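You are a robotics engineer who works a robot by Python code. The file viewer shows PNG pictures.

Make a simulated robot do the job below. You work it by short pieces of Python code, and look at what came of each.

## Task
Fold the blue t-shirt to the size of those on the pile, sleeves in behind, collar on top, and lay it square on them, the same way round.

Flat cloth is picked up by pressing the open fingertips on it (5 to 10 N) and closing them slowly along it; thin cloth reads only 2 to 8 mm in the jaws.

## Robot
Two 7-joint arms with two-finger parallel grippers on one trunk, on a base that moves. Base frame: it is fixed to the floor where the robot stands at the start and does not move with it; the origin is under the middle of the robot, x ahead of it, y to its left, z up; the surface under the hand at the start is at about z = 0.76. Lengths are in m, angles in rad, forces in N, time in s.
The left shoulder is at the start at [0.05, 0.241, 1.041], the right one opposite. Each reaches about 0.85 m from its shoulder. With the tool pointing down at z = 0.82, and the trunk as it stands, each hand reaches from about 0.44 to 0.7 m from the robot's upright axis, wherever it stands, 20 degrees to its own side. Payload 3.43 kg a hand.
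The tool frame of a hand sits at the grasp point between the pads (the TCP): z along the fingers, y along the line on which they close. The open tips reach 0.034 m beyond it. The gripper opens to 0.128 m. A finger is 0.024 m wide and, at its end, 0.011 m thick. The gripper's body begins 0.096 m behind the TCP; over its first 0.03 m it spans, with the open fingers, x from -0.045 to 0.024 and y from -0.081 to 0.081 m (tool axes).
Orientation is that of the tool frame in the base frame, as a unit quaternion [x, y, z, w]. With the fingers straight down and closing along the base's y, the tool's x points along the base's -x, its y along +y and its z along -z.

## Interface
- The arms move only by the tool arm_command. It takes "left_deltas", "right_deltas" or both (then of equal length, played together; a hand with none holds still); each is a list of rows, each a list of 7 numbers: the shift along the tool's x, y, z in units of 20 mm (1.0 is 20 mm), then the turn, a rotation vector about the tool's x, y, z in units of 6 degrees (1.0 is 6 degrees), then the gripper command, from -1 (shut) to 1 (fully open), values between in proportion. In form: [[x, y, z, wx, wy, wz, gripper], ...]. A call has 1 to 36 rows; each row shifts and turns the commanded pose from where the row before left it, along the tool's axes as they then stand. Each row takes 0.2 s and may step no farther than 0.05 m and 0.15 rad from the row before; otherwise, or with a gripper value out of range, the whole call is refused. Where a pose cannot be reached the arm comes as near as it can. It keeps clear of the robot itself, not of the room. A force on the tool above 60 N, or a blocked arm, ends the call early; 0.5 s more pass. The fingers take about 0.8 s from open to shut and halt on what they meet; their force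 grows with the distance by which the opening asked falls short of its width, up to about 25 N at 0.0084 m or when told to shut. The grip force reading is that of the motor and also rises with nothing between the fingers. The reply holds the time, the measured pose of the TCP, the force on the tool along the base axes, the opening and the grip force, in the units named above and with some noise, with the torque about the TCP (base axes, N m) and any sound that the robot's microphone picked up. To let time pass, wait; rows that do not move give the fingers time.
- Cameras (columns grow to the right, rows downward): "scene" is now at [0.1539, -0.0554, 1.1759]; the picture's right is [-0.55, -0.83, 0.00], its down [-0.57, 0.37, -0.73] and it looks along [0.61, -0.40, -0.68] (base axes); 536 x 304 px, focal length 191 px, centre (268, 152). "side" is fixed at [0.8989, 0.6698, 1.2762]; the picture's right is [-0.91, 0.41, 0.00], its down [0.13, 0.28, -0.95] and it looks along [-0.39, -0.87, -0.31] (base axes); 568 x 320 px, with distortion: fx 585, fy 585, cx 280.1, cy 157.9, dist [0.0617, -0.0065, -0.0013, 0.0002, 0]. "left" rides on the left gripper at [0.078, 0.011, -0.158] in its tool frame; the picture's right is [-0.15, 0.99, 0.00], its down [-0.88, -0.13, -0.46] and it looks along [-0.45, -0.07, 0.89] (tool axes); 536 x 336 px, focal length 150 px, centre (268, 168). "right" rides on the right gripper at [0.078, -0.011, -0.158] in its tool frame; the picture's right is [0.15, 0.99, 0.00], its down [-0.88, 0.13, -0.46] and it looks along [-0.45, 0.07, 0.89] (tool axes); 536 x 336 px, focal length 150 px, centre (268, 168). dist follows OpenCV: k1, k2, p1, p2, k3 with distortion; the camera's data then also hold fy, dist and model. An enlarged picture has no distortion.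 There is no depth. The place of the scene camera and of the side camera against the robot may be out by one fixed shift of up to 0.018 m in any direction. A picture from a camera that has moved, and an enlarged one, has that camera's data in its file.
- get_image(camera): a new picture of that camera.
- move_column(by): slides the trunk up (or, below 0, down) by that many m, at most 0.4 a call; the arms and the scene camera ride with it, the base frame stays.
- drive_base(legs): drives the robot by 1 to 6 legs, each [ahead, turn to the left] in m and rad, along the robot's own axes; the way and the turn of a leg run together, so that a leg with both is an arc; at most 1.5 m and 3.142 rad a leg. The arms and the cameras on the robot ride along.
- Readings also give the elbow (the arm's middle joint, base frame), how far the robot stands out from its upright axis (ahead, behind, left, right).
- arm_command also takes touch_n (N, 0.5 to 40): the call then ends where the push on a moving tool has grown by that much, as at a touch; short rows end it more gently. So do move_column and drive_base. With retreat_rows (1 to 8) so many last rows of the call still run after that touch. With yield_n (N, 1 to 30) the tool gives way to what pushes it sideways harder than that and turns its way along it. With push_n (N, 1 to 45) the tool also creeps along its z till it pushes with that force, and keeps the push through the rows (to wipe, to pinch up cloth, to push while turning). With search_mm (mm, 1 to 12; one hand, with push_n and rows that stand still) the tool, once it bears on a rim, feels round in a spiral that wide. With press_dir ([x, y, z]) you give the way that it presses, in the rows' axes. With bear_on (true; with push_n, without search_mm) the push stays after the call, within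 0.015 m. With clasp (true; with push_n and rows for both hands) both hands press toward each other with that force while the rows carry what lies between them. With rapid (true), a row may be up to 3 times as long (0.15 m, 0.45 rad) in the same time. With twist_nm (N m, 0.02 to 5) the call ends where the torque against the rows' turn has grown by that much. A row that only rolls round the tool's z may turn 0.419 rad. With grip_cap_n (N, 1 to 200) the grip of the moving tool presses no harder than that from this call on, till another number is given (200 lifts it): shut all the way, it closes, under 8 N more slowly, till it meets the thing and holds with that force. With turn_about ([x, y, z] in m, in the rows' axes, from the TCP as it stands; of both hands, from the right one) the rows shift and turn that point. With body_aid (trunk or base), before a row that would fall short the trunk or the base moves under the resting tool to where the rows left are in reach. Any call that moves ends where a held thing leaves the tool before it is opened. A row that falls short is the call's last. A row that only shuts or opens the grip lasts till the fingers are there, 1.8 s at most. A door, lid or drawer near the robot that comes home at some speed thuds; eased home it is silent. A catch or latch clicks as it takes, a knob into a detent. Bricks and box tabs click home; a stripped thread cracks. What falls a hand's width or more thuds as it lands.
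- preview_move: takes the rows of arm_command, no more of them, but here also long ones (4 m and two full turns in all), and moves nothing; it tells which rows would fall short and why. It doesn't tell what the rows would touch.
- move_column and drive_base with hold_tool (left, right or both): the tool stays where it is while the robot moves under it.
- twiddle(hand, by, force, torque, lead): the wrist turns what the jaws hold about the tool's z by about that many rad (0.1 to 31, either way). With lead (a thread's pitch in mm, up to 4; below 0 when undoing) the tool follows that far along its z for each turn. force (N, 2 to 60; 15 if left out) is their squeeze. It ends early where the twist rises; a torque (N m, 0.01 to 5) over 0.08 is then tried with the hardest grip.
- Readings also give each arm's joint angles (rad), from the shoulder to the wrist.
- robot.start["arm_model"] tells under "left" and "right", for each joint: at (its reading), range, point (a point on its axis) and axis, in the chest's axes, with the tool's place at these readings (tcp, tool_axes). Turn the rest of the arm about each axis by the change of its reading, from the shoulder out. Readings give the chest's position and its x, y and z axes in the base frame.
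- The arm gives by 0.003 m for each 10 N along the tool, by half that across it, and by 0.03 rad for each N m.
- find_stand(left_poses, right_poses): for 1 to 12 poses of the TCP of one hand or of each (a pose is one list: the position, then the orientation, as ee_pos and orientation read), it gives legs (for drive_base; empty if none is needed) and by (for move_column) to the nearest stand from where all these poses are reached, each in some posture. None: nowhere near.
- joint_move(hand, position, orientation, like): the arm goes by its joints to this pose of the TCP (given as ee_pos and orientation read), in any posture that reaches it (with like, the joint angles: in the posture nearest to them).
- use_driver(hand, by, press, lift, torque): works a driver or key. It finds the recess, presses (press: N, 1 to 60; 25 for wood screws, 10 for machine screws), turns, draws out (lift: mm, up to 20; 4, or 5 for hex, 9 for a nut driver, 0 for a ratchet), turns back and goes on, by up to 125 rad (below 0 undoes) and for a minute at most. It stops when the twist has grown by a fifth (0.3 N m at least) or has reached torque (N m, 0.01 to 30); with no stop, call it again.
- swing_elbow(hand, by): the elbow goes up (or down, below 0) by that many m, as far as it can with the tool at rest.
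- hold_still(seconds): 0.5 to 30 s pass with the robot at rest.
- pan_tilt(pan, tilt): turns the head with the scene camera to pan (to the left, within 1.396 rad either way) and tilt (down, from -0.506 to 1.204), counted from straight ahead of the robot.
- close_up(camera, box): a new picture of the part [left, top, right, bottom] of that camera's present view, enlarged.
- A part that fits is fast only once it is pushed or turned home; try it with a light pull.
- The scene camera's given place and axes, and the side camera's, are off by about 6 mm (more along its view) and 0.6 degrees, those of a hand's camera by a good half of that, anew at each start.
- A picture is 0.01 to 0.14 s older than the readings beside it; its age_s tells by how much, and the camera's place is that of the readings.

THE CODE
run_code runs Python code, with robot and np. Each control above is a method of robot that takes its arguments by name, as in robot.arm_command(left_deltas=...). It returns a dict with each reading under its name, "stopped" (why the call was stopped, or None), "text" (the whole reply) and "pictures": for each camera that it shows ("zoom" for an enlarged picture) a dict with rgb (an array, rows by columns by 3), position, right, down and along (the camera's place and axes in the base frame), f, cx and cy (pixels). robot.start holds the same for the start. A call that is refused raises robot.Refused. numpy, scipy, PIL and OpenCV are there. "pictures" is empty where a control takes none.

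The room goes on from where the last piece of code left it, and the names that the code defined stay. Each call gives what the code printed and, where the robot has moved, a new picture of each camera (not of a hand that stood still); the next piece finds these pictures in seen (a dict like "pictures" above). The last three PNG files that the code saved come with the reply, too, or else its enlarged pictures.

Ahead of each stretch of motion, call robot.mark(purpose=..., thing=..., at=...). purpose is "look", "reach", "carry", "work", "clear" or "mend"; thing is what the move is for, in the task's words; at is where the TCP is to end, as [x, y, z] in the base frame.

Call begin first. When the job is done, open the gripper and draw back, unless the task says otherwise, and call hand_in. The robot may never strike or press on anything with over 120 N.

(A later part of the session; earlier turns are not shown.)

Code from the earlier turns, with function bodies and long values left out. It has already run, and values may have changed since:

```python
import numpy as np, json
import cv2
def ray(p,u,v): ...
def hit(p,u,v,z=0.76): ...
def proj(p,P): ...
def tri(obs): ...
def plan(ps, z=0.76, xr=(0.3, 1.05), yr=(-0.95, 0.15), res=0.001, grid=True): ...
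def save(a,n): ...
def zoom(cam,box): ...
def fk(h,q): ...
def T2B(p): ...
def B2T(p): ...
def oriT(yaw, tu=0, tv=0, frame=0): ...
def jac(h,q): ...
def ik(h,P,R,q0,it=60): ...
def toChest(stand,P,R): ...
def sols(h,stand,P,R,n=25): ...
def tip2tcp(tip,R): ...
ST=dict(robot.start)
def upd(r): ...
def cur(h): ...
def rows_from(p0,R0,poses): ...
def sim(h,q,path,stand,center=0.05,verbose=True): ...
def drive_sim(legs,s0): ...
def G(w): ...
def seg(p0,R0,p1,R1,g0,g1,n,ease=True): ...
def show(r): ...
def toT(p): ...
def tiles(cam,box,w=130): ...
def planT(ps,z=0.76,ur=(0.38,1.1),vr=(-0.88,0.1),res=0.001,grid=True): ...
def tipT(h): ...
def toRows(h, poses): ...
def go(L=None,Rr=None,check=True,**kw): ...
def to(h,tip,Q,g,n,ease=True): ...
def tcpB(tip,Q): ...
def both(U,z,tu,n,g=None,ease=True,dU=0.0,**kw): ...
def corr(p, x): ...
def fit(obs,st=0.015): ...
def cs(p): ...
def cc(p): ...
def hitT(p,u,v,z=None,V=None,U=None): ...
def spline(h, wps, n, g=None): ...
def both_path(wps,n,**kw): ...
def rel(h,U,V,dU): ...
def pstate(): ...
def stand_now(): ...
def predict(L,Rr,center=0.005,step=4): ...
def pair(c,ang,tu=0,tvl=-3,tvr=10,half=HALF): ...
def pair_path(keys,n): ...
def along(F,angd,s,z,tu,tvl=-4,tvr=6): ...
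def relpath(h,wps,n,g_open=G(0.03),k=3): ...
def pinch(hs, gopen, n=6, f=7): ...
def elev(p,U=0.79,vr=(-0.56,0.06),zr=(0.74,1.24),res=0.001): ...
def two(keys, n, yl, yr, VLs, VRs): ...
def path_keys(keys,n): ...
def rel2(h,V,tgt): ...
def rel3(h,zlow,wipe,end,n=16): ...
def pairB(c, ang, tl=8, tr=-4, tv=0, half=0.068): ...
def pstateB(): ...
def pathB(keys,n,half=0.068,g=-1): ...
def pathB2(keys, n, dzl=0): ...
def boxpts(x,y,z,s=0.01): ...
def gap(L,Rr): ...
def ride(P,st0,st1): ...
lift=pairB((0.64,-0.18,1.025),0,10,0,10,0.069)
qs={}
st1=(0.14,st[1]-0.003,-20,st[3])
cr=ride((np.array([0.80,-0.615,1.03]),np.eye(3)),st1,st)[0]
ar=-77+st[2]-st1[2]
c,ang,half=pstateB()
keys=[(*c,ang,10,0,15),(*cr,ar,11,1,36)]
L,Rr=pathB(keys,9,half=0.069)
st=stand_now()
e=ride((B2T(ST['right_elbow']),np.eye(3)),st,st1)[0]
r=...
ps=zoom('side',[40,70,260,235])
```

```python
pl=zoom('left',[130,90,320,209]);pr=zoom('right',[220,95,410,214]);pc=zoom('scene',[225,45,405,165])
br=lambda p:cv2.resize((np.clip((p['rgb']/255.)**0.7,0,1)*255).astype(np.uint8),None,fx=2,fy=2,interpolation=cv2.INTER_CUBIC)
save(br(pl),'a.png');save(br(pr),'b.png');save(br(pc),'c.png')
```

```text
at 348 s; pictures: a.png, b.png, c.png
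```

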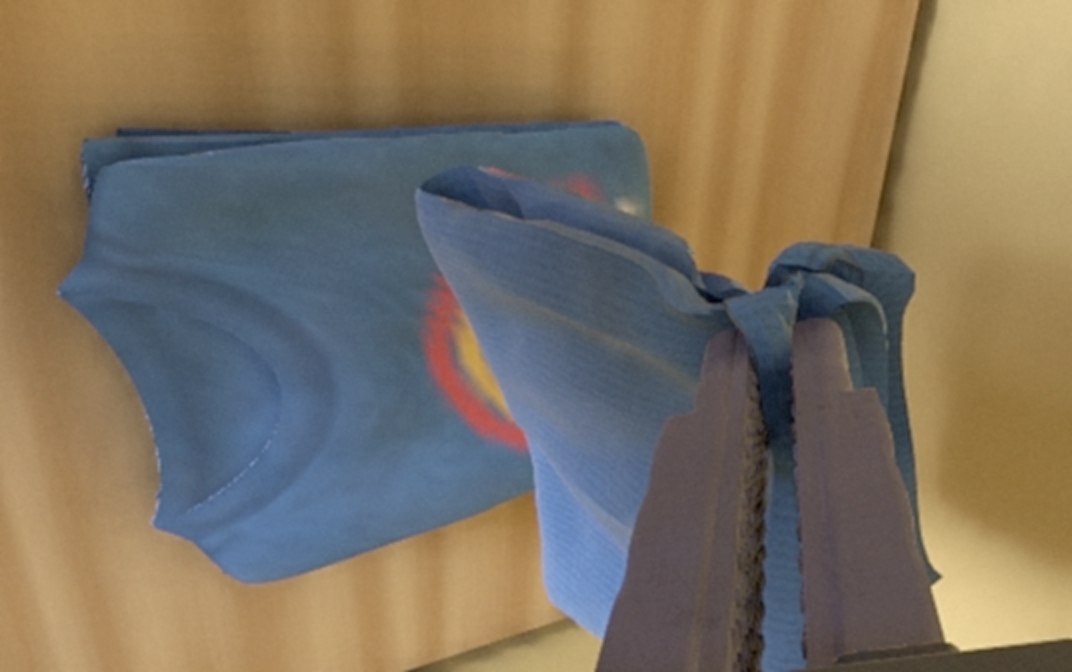

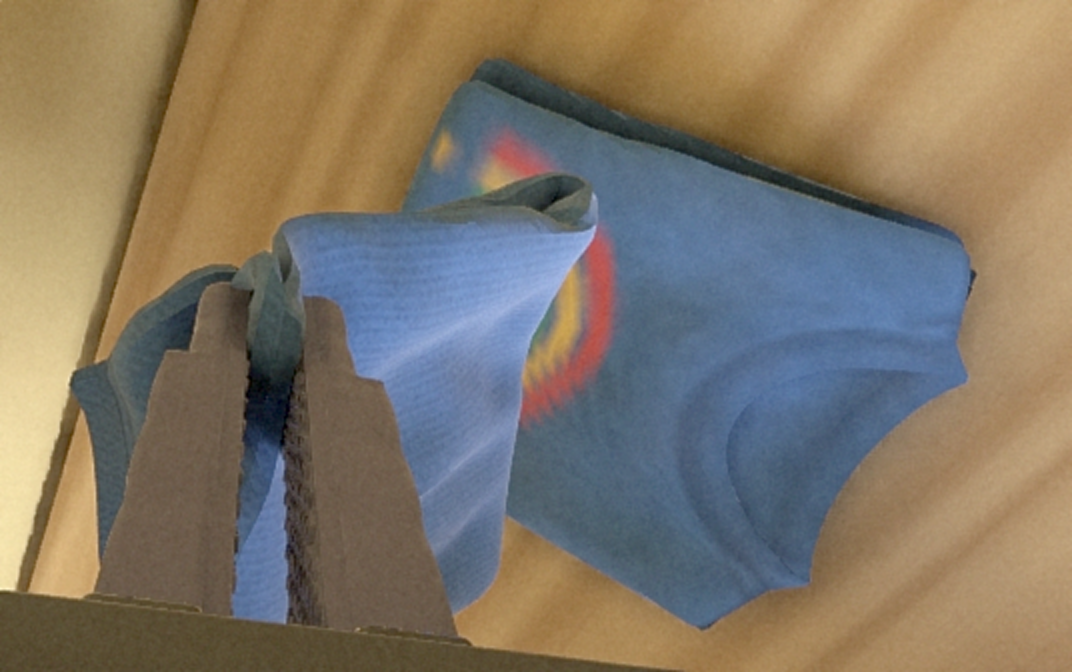

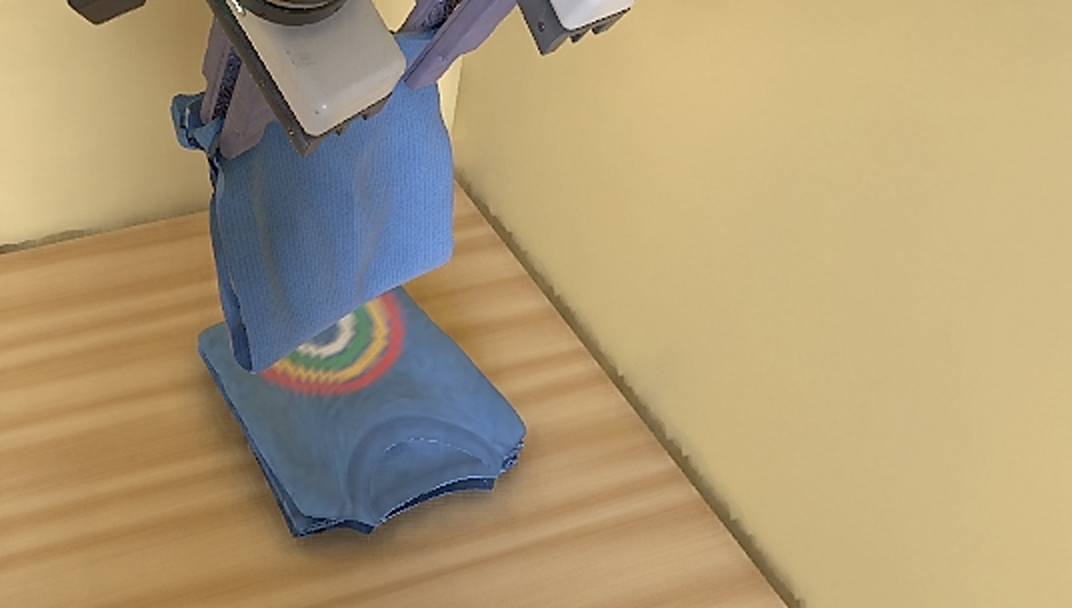

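```python
S=toT(cs(ps));C=toT(cc(pc));PL=toT(pl);PR=toT(pr)
def T3(n,*obs):
    X,e=tri([(p,u/2,v/2) for p,u,v in obs]);print(n,X.round(4),np.round(e,4));return X
T3('fold left corner',(S,490,361),(PL,422,186),(C,248,372))
T3('fold right corner',(PL,550,598),(PR,592,195),(C,452,260))
T3('pile neck L',(PL,59,293),(PR,809,584),(S,690,424))
T3('pile neck R',(PL,153,525),(PR,968,380),(S,659,374))
print('pile L far',hitT(pl,630/2,124/2,z=0.785),'pile L near',hitT(pl,83/2,140/2,z=0.778),'R near',hitT(pr,962/2,240/2,z=0.785),'R far',hitT(pr,470/2,82/2,z=0.795),hitT(pr,490/2,59/2,z=0.773))
print(tipT('left')[0],tipT('right')[0])
```

```text
fold left corner [ 0.7587 -0.5468  0.8533] [0.0056 0.0063 0.0045]
fold right corner [ 0.7895 -0.7198  0.8872] [0.0069 0.003  0.007 ]
pile neck L [ 0.6428 -0.6014  0.7876] [0.003  0.0024 0.002 ]
pile neck R [ 0.6531 -0.7065  0.7889] [0.0027 0.0018 0.002 ]
pile L far [ 0.8739 -0.5388  0.785 ] pile L near [ 0.66   -0.5523  0.778 ] R near [ 0.6862 -0.7464  0.785 ] R far [ 0.8869 -0.7203  0.795 ] [ 0.8913 -0.7302  0.773 ]
[ 0.78397151 -0.54902646  1.02903686] [ 0.81566981 -0.68247405  1.02926867]
at 348 s; pictures: none, as the robot has not moved
```

```python
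def two(l,r_,fr,tv,tl=12,tr=2):
    return (np.array(l,float),oriT(0,tl,tv,fr)),(np.array(r_,float),oriT(-180,tr,tv,fr))
a,b=two((0.893,-0.561,1.000),(0.903,-0.696,0.977),-85,53,8,-2)
print(np.linalg.norm(a[0]-b[0]),a[1][:,2],b[1][:,2])
L=to('left',*a,-1,10);Rr=to('right',*b,-1,10)
print(gap(L,Rr));predict(L,Rr,step=10)
robot.mark(purpose='carry',thing='blue t-shirt',at=T2B(tip2tcp(*b)).tolist())
r=go(L,Rr)
def looks():
    global ps,pl,pr,pc,S,C,PL,PR
    ps=zoom('side',[30,90,230,225]);pl=zoom('left',[110,90,330,228]);pr=zoom('right',[210,90,430,228]);pc=zoom('scene',[215,65,365,165])
    S=toT(cs(ps));C=toT(cc(pc));PL=toT(pl);PR=toT(pr)
    save(np.vstack([br(pl),br(pr)]),'a.png');save(br(ps),'b.png');save(br(pc),'c.png')
if r is not None: looks()
```

```text
0.13730986854556368 [ 0.80289632 -0.01383207 -0.5959582 ] [ 0.79376593  0.09052879 -0.60144841]
[0.057 0.056 0.055 0.054 0.053 0.052 0.051 0.05  0.049 0.049]
left 9 True True [ 1.55 -0.19 -1.91  0.6   0.89 -1.06  0.05] [ 0.53 -0.3   1.22]
right 9 True True [ 1.43  0.09 -1.62  0.42 -1.36  0.5   1.35] [ 0.39 -0.7   1.19]
stopped None
left tipT [ 0.8926 -0.5608  1.0006] z [ 0.8  -0.01 -0.6 ] F [-0.5, -2.1, -2.6] gap 0.008 24.0 q [1.552, -0.169, -1.906, 0.621, 0.881, -1.07, 0.054] elbT [ 0.529 -0.301  1.218]
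right tipT [ 0.9023 -0.6964  0.9777] z [ 0.79  0.09 -0.6 ] F [-0.8, 1.1, 1.5] gap 0.0099 22.6 q [1.431, 0.077, -1.627, 0.398, -1.342, 0.508, 1.337] elbT [ 0.392 -0.693  1.186]
base [0.0831, -0.36, -0.511] chest [0.0818, -0.3588, 1.2304] out [0.85, 0.28, 0.3, 0.3] t 351.3
at 352 s; pictures: scene, right, left, side, a.png, b.png, c.png
```

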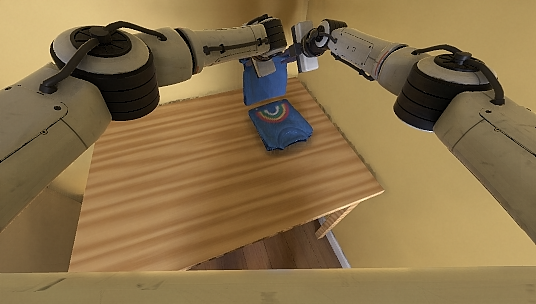

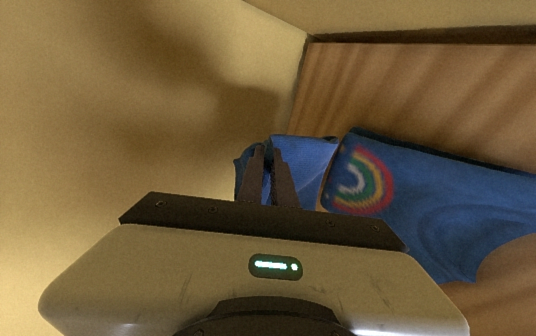

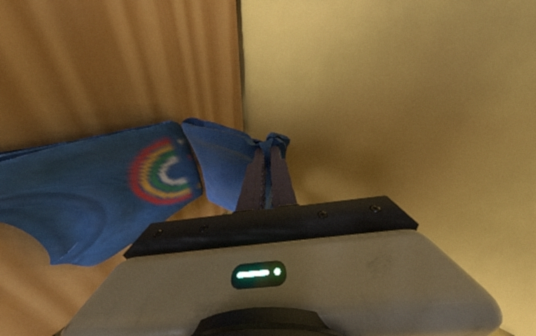

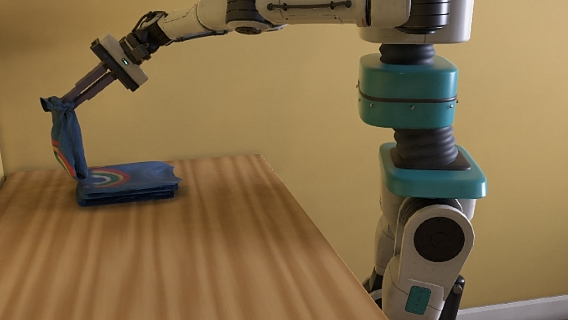

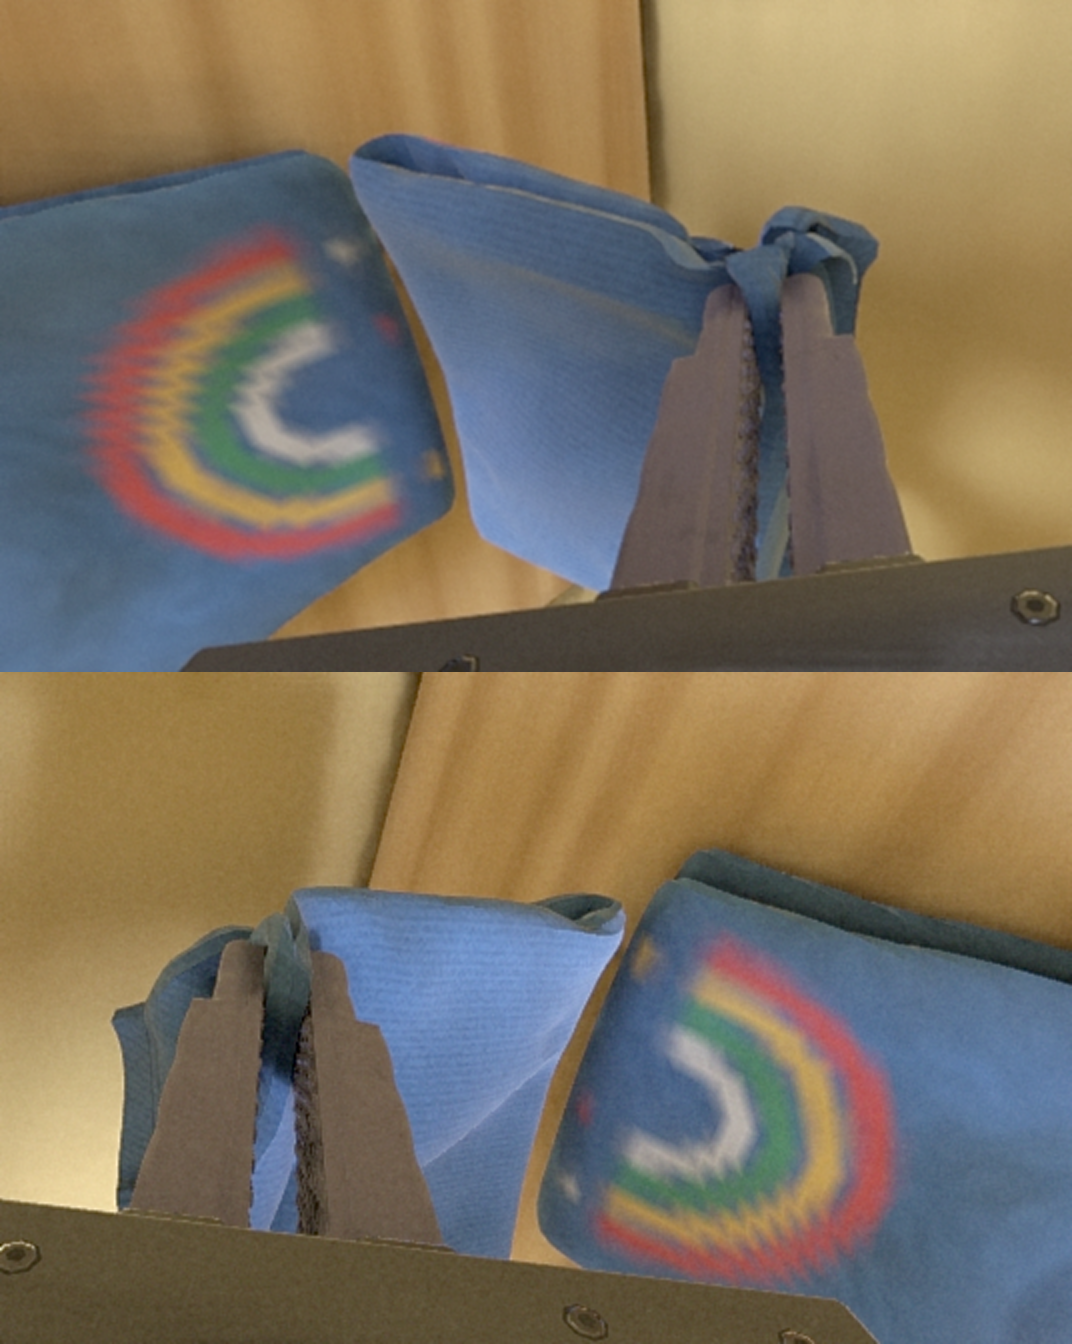

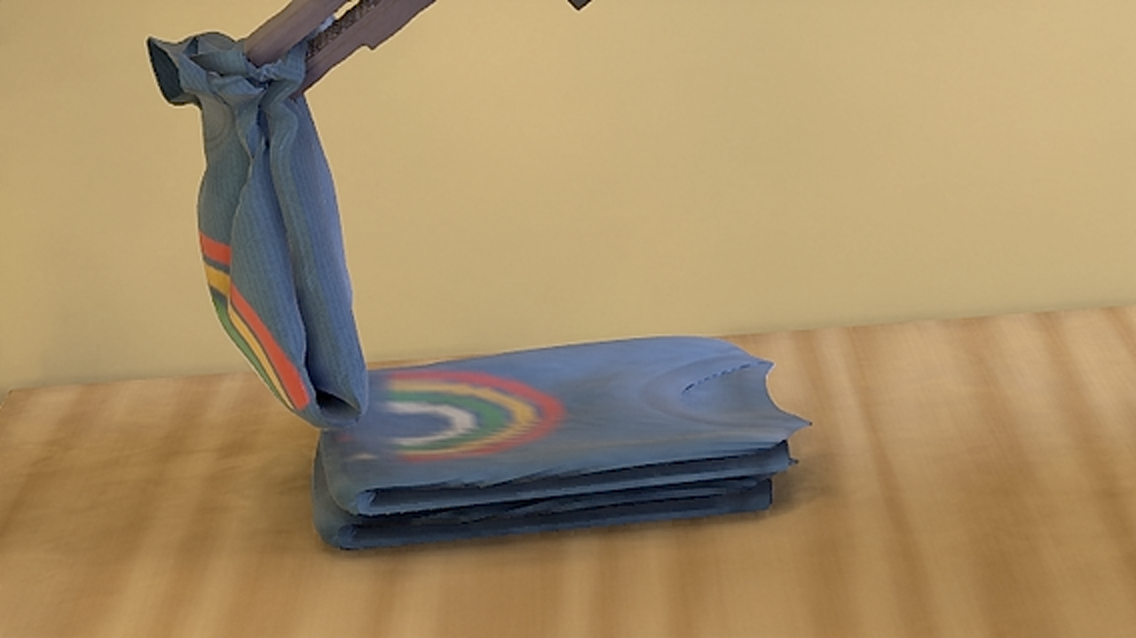

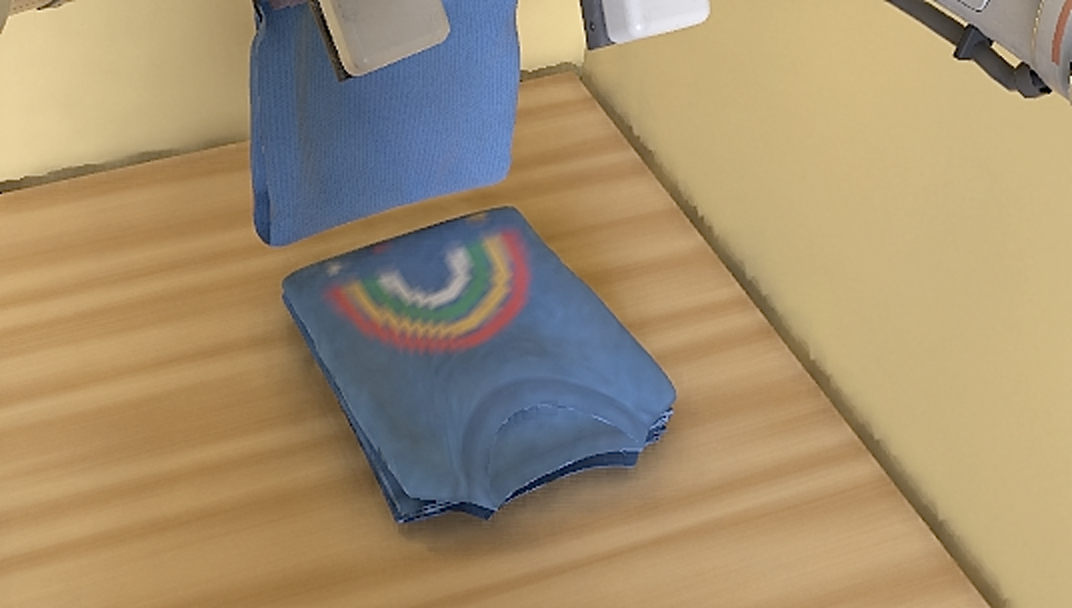

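```python
T3('fold left corner',(S,340,427),(PL,356,152),(C,268,246))
T3('fold right corner',(PL,480,536),(PR,622,912-672),(C,508,178))
T3('pile far left top',(S,350,505),(PL,335,168),(C,286,280))
T3('pile far right top',(PL,448,512),(PR,672,882-672),(C,514,208))
```

```text
fold left corner [ 0.8706 -0.5301  0.8284] [0.0015 0.0041 0.0038]
fold right corner [ 0.8815 -0.7109  0.8332] [0.0065 0.0034 0.0075]
pile far left top [ 0.8754 -0.5414  0.7878] [0.0045 0.0052 0.0047]
pile far right top [ 0.8858 -0.7187  0.7981] [0.0041 0.0018 0.0046]
at 352 s; pictures: none, as the robot has not moved
```

```python
K=[((0.896,-0.570,0.974),(0.905,-0.705,0.948),-85,55),
   ((0.862,-0.571,0.970),(0.875,-0.706,0.944),-84,55),
   ((0.815,-0.572,0.961),(0.835,-0.707,0.937),-83,52),
   ((0.758,-0.573,0.920),(0.785,-0.708,0.902),-82,44)]
W=[two(*k,8,-1) for k in K]
gs=[0,0.2,0.42,0.66,1.0]
L=spline('left',[w[0] for w in W],16,g=gs);Rr=spline('right',[w[1] for w in W],16,g=gs)
print(gap(L,Rr));predict(L,Rr,step=4)
robot.mark(purpose='carry',thing='blue t-shirt onto the pile',at=T2B(tip2tcp(*W[-1][1])).tolist())
r=go(L,Rr)
if r is not None: looks()
```

```text
[0.049 0.049 0.048 0.048 0.048 0.048 0.048 0.049 0.049 0.05  0.051 0.052
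 0.052 0.053 0.054 0.054]
left 3 True True [ 1.45 -0.28 -1.9   0.42  0.81 -1.    0.04] [ 0.51 -0.33  1.19]
left 7 True True [ 1.49 -0.17 -1.88  0.78  0.73 -1.2   0.24] [ 0.53 -0.3   1.2 ]
left 11 True True [ 1.49 -0.12 -1.83  0.99  0.75 -1.33  0.32] [ 0.53 -0.29  1.2 ]
left 15 True True [ 1.44 -0.11 -1.8   1.06  0.76 -1.36  0.34] [ 0.54 -0.28  1.19]
right 3 True True [ 1.35  0.02 -1.51  0.24 -1.27  0.46  1.1 ] [ 0.4  -0.67  1.16]
right 7 True True [ 1.43  0.32 -1.8   0.82 -1.57  0.34  1.7 ] [ 0.36 -0.76  1.18]
right 11 True True [ 1.49  0.45 -1.87  1.07 -1.71  0.4   1.9 ] [ 0.33 -0.79  1.2 ]
right 15 True True [ 1.47  0.5  -1.87  1.14 -1.73  0.47  1.9 ] [ 0.32 -0.8   1.2 ]
stopped None
left tipT [ 0.7585 -0.5737  0.9188] z [ 0.71  0.   -0.71] F [-0.3, -1.2, -2.0] gap 0.008 23.9 q [1.527, -0.14, -1.955, 1.052, 0.901, -1.295, 0.421] elbT [ 0.534 -0.292  1.209]
right tipT [ 0.7852 -0.7076  0.9018] z [ 0.68  0.11 -0.72] F [2.0, -1.3, 1.4] gap 0.0099 22.2 q [1.517, 0.478, -1.95, 1.136, -1.669, 0.433, 1.904] elbT [ 0.327 -0.799  1.207]
base [0.0831, -0.36, -0.511] chest [0.0818, -0.3587, 1.2296] out [0.75, 0.28, 0.3, 0.44] t 356.0
at 357 s; pictures: scene, right, left, side, a.png, b.png, c.png
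```

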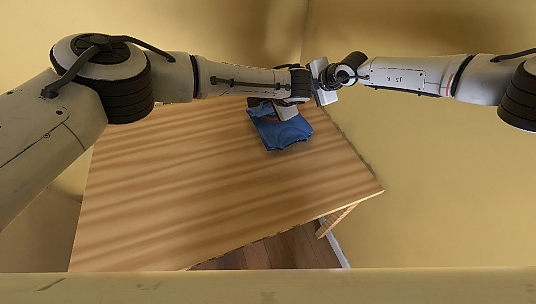

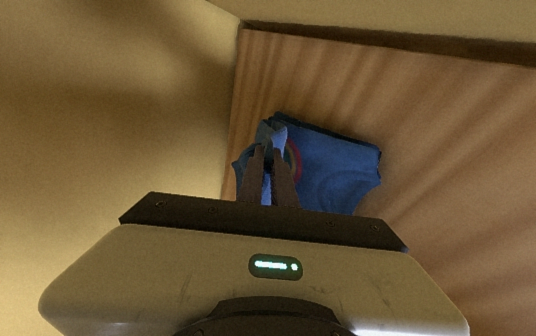

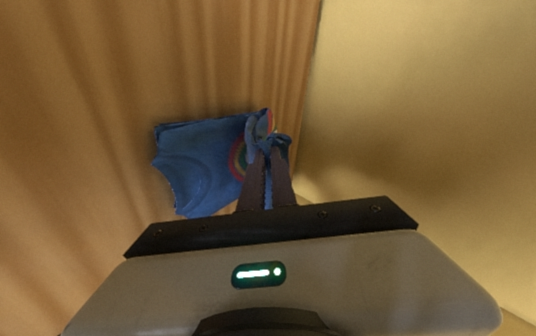

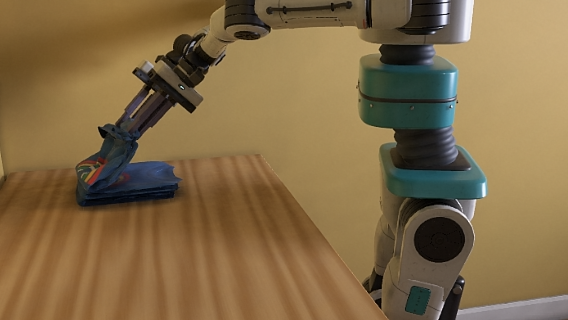

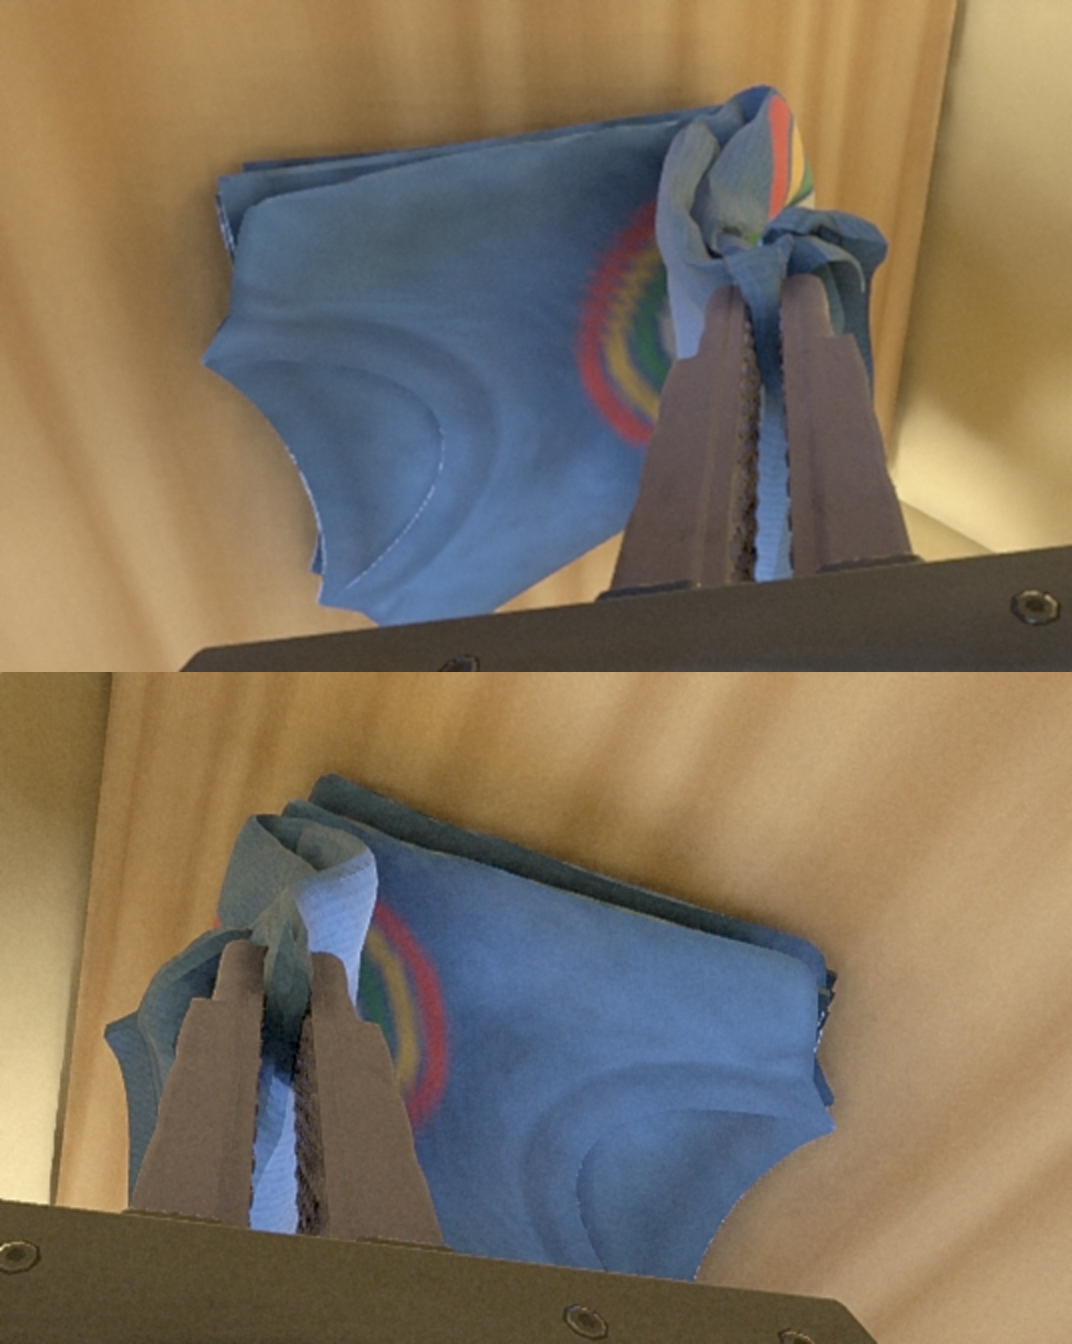

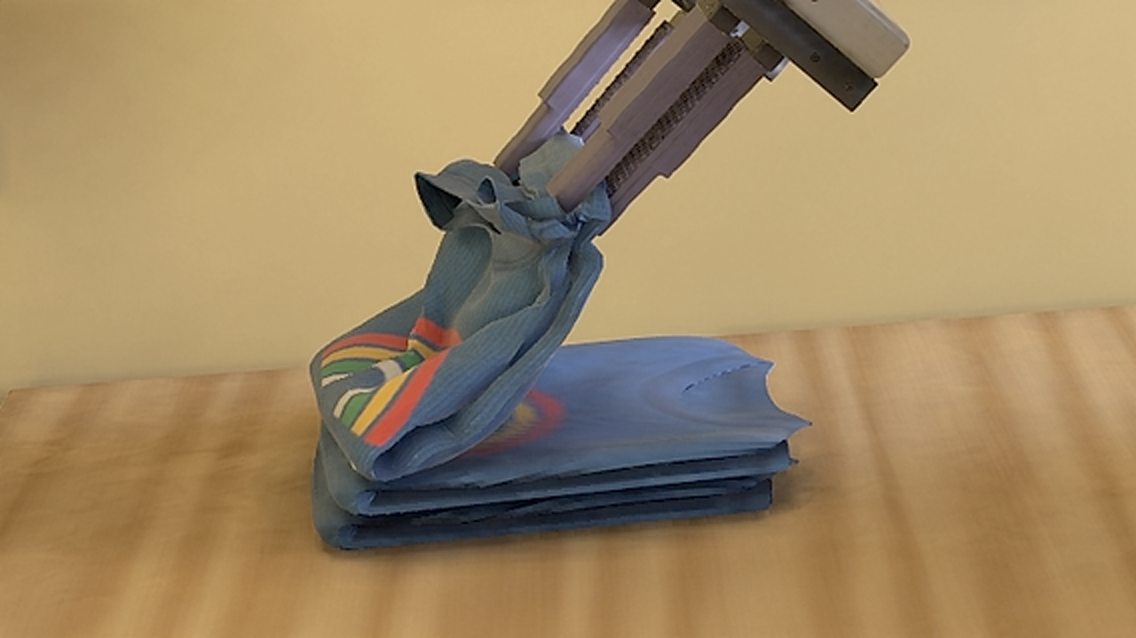

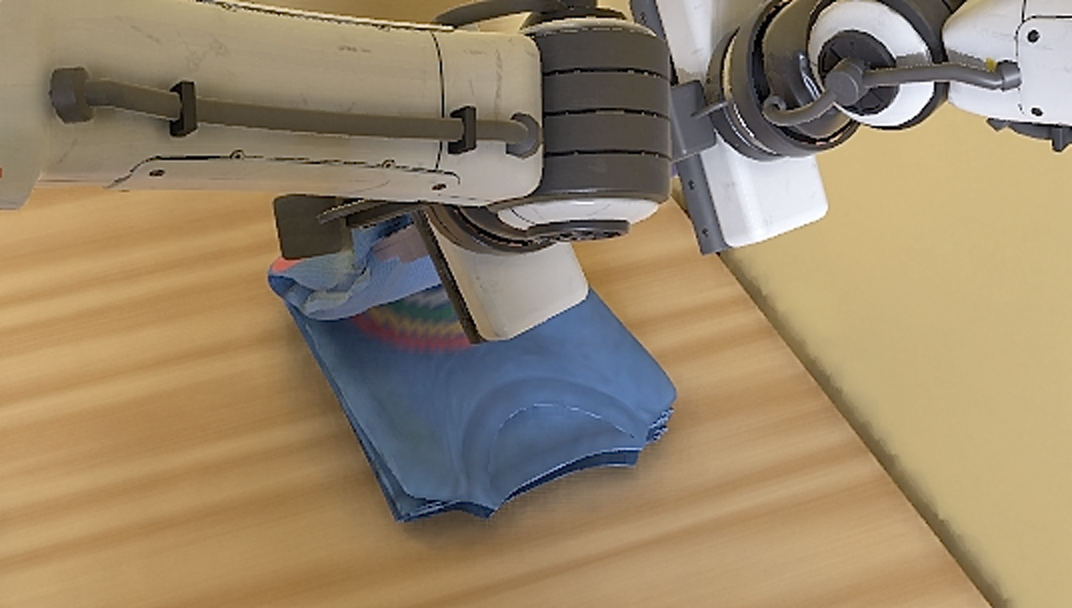

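```python
K=[((0.732,-0.574,0.880),(0.764,-0.709,0.868),-81,34,10,2),
   ((0.712,-0.575,0.826),(0.748,-0.709,0.826),-80,21,12,5)]
W=[two(*k) for k in K]
gs=[0,0.47,1.0]
L=spline('left',[w[0] for w in W],11,g=gs);Rr=spline('right',[w[1] for w in W],11,g=gs)
print(gap(L,Rr));predict(L,Rr,step=3)
robot.mark(purpose='carry',thing='blue t-shirt onto the pile',at=T2B(tip2tcp(*W[-1][1])).tolist())
r=go(L,Rr)
def looks():
    global ps,pl,pr,pc,S,C,PL,PR
    ps=zoom('side',[55,130,205,220]);pl=zoom('left',[150,80,410,243]);pr=zoom('right',[130,80,390,243]);pc=zoom('scene',[215,80,350,165])
    S=toT(cs(ps));C=toT(cc(pc));PL=toT(pl);PR=toT(pr)
    save(np.vstack([br(pl),br(pr)]),'a.png');save(br(ps),'b.png');save(br(pc),'c.png')
if r is not None: looks()
```

```text
[0.053 0.054 0.055 0.056 0.057 0.057 0.058 0.058 0.059 0.059 0.06 ]
left 2 True True [ 1.49 -0.11 -1.9   1.07  0.91 -1.28  0.39] [ 0.54 -0.28  1.2 ]
left 5 True True [ 1.43 -0.06 -1.83  1.08  0.96 -1.23  0.34] [ 0.54 -0.27  1.18]
left 8 True True [ 1.37 -0.03 -1.77  1.03  1.01 -1.17  0.25] [ 0.54 -0.26  1.16]
left 10 True True [ 1.33 -0.03 -1.73  1.    1.04 -1.14  0.19] [ 0.54 -0.26  1.15]
right 2 True True [ 1.5   0.46 -1.93  1.12 -1.65  0.53  1.86] [ 0.33 -0.79  1.2 ]
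right 5 True True [ 1.48  0.4  -1.91  1.04 -1.62  0.66  1.79] [ 0.34 -0.78  1.2 ]
right 8 True True [ 1.44  0.31 -1.89  0.89 -1.57  0.8   1.7 ] [ 0.36 -0.76  1.18]
right 10 True True [ 1.41  0.25 -1.87  0.8  -1.57  0.86  1.64] [ 0.37 -0.74  1.18]
stopped None
left tipT [ 0.7115 -0.5751  0.8269] z [ 0.38 -0.14 -0.91] F [-0.2, 0.2, 0.8] gap 0.0076 23.1 q [1.374, -0.024, -1.817, 1.007, 1.119, -1.089, 0.209] elbT [ 0.544 -0.26   1.166]
right tipT [ 0.7477 -0.7088  0.8265] z [ 0.37 -0.01 -0.93] F [-0.3, -0.3, 3.3] gap 0.0095 22.1 q [1.442, 0.234, -1.951, 0.785, -1.475, 0.831, 1.623] elbT [ 0.37  -0.738  1.185]
base [0.0831, -0.36, -0.511] chest [0.0816, -0.3586, 1.2314] out [0.72, 0.28, 0.29, 0.37] t 359.9
at 361 s; pictures: scene, right, left, side, a.png, b.png, c.png
```

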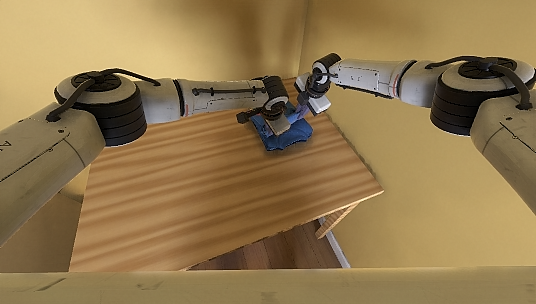

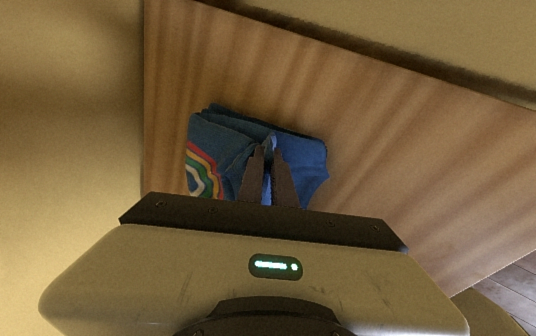

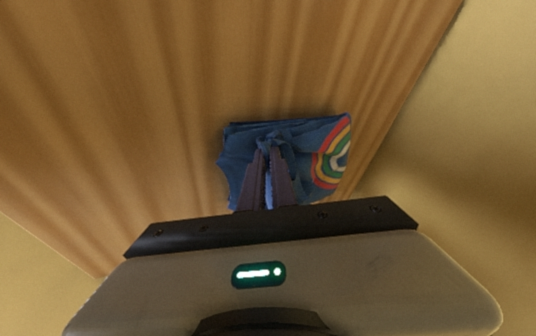

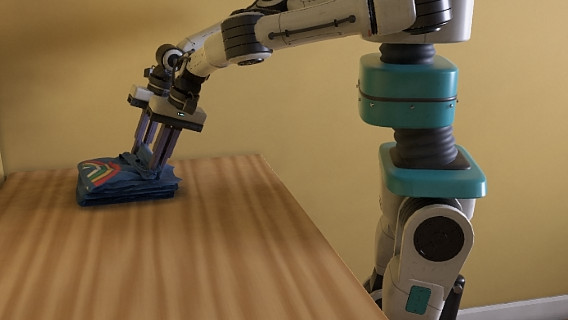

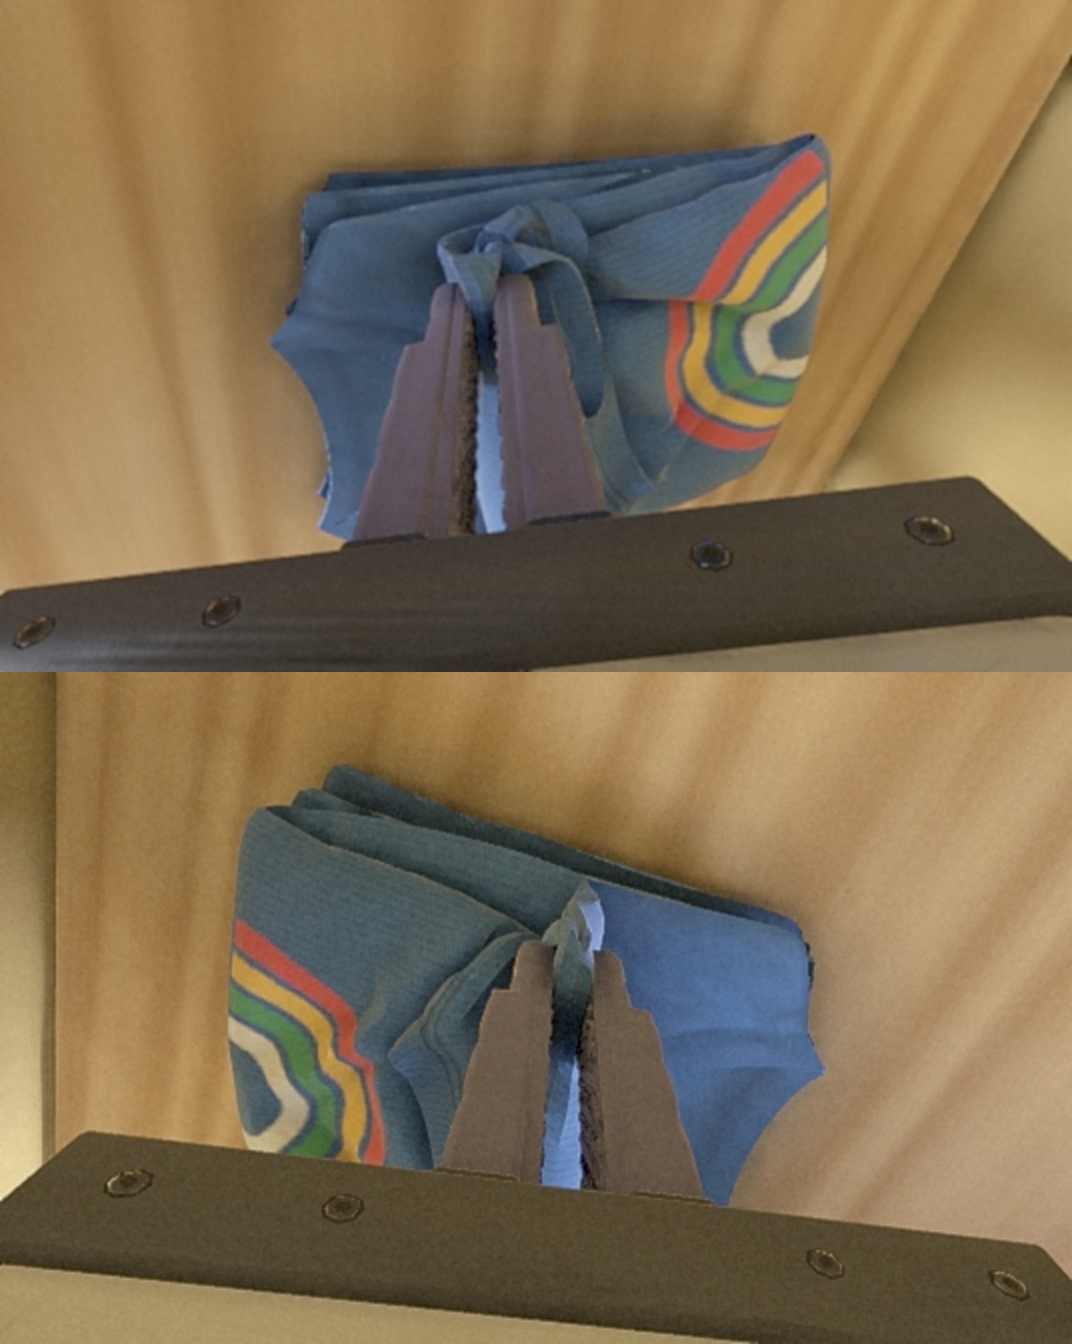

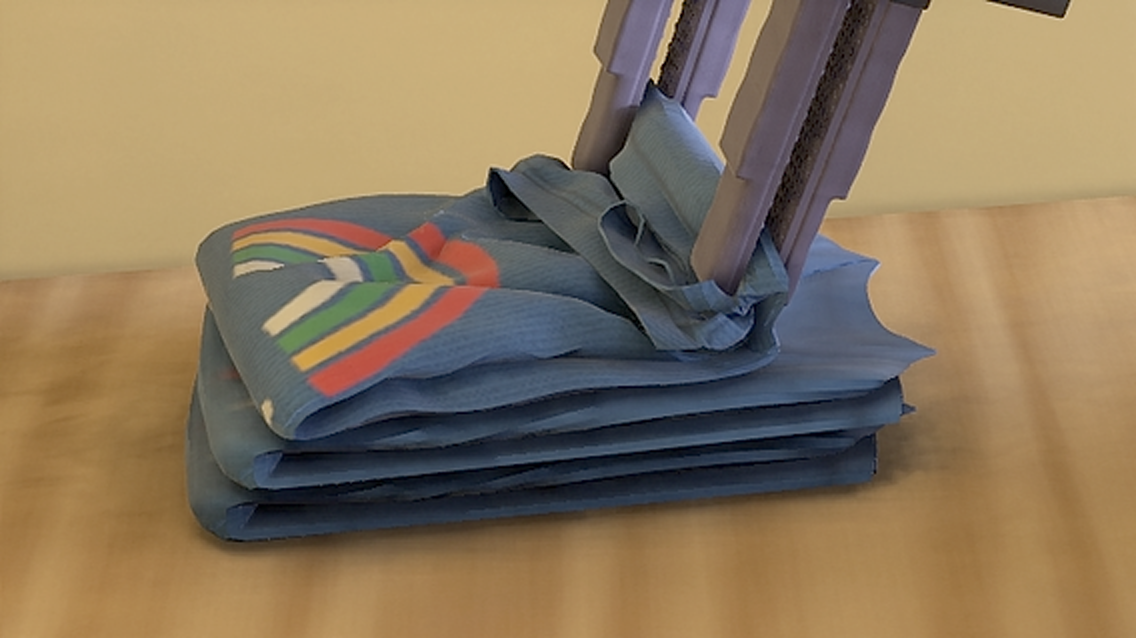

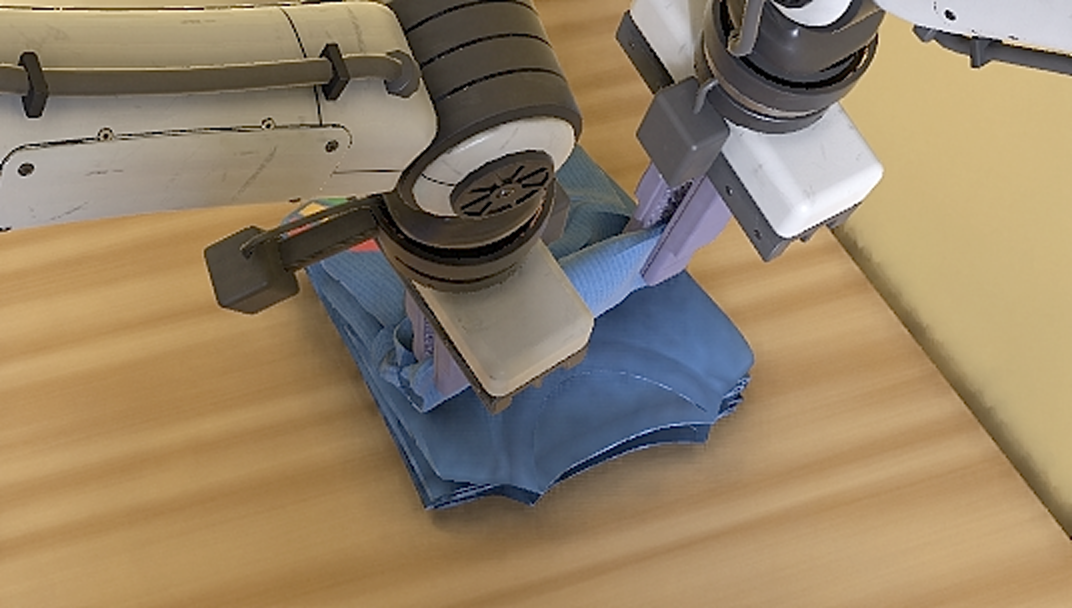

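```python
T3('fold left corner',(S,285,432),(PL,818,136),(C,282,222))
T3('fold right corner',(S,198,250),(PR,255,812-672))
T3('pile2 far right',(S,205,315),(PR,297,795-672))
T3('left edge at grip',(S,778,352),(PL,440,243),(C,425,410))
T3('right neck tip',(S,490,168),(PR,390,1047-672))
T3('ridge top right',(S,652,82),(PR,588,880-672))
T3('pile neck L',(S,935,352),(PL,271,344),(C,541,493))
T3('pile neck R',(S,877,262),(PR,825,1072-672),(C,710,424))
print('left cuff edge',hitT(S,655/2,348/2,V=-0.56))
```

```text
fold left corner [ 0.8584 -0.5261  0.8057] [0.0027 0.0011 0.0032]
fold right corner [ 0.8935 -0.7091  0.8112] [0.001 0.001]
pile2 far right [ 0.8953 -0.7155  0.7854] [0.0026 0.0026]
left edge at grip [ 0.6992 -0.5568  0.8069] [0.0012 0.0027 0.0019]
right neck tip [ 0.7904 -0.6655  0.8469] [0.0019 0.0019]
ridge top right [ 0.7366 -0.7463  0.8535] [0.0079 0.0079]
pile neck L [ 0.6426 -0.6     0.7871] [0.0011 0.0037 0.0029]
pile neck R [ 0.6534 -0.7025  0.7861] [0.0018 0.0021 0.0027]
left cuff edge [ 0.8399 -0.56    0.7652]
at 361 s; pictures: none, as the robot has not moved
```

```python
def yout(Q):
    y=Q[:,1];return y if y[0]>0 else -y
def byouter(Po,Q,w): return (np.array(Po)-w/2*yout(Q),Q,G(w))
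PO={h:tipT(h)[0]+ST[h+'_finger_gap']/2*yout(tipT(h)[1]) for h in('left','right')};print(PO)
def mk(h,tv,fr=-81):
    return oriT(0,11,tv,fr) if h=='left' else oriT(-180,4,tv,fr)
P={}
for h in('left','right'):
    t,R=tipT(h);rows=[(t,R,G(w)) for w in(0.018,0.026,0.032)]
    for s in np.linspace(0,1,8)[1:]:
        w=0.032+s*(0.08-0.032);Po=PO[h]+(1-s)*0.012*yout(R)+[0,0,0.001*s]
        rows.append(byouter(Po,mk(h,21-10*s),w))
    P[h]=rows;print(h,rows[-1][0],rows[-1][0]-0.04*yout(rows[-1][1]))
print(gap(P['left'],P['right']));predict(P['left'],P['right'],step=10)
robot.mark(purpose='clear',thing='blue t-shirt',at=T2B(tip2tcp(*P['right'][-1][:2])).tolist())
r=go(P['left'],P['right'])
if r is not None: looks()
```

```text
{'left': array([ 0.7150004 , -0.57420618,  0.82820083]), 'right': array([ 0.75206813, -0.70791368,  0.82814867])}
left [ 0.67644655 -0.58178698  0.8217087 ] [ 0.6378927  -0.58936779  0.81421657]
right [ 0.71336974 -0.71458194  0.82153491] [ 0.67467136 -0.72125021  0.81392114]
[0.061 0.061 0.061 0.06  0.06  0.06  0.06  0.061 0.061 0.061]
left 9 True True [ 1.34 -0.03 -1.72  0.97  1.25 -1.13  0.05] [ 0.54 -0.26  1.16]
right 9 True True [ 1.44  0.2  -1.93  0.71 -1.44  1.03  1.59] [ 0.38 -0.73  1.18]
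stopped None
left tipT [ 0.6761 -0.5819  0.8216] z [ 0.22 -0.15 -0.97] F [-0.7, 0.9, -1.0] gap 0.0798 0.1 q [1.346, -0.035, -1.733, 0.962, 1.264, -1.134, 0.054] elbT [ 0.542 -0.262  1.159]
right tipT [ 0.7139 -0.7156  0.821 ] z [ 0.21 -0.04 -0.98] F [-0.2, 1.2, 1.1] gap 0.0798 0.0 q [1.445, 0.195, -1.953, 0.712, -1.419, 1.018, 1.593] elbT [ 0.376 -0.728  1.186]
base [0.0831, -0.36, -0.511] chest [0.0817, -0.3587, 1.2313] out [0.72, 0.28, 0.29, 0.35] t 365.1
at 365 s; pictures: scene, right, left, side, a.png, b.png, c.png
```

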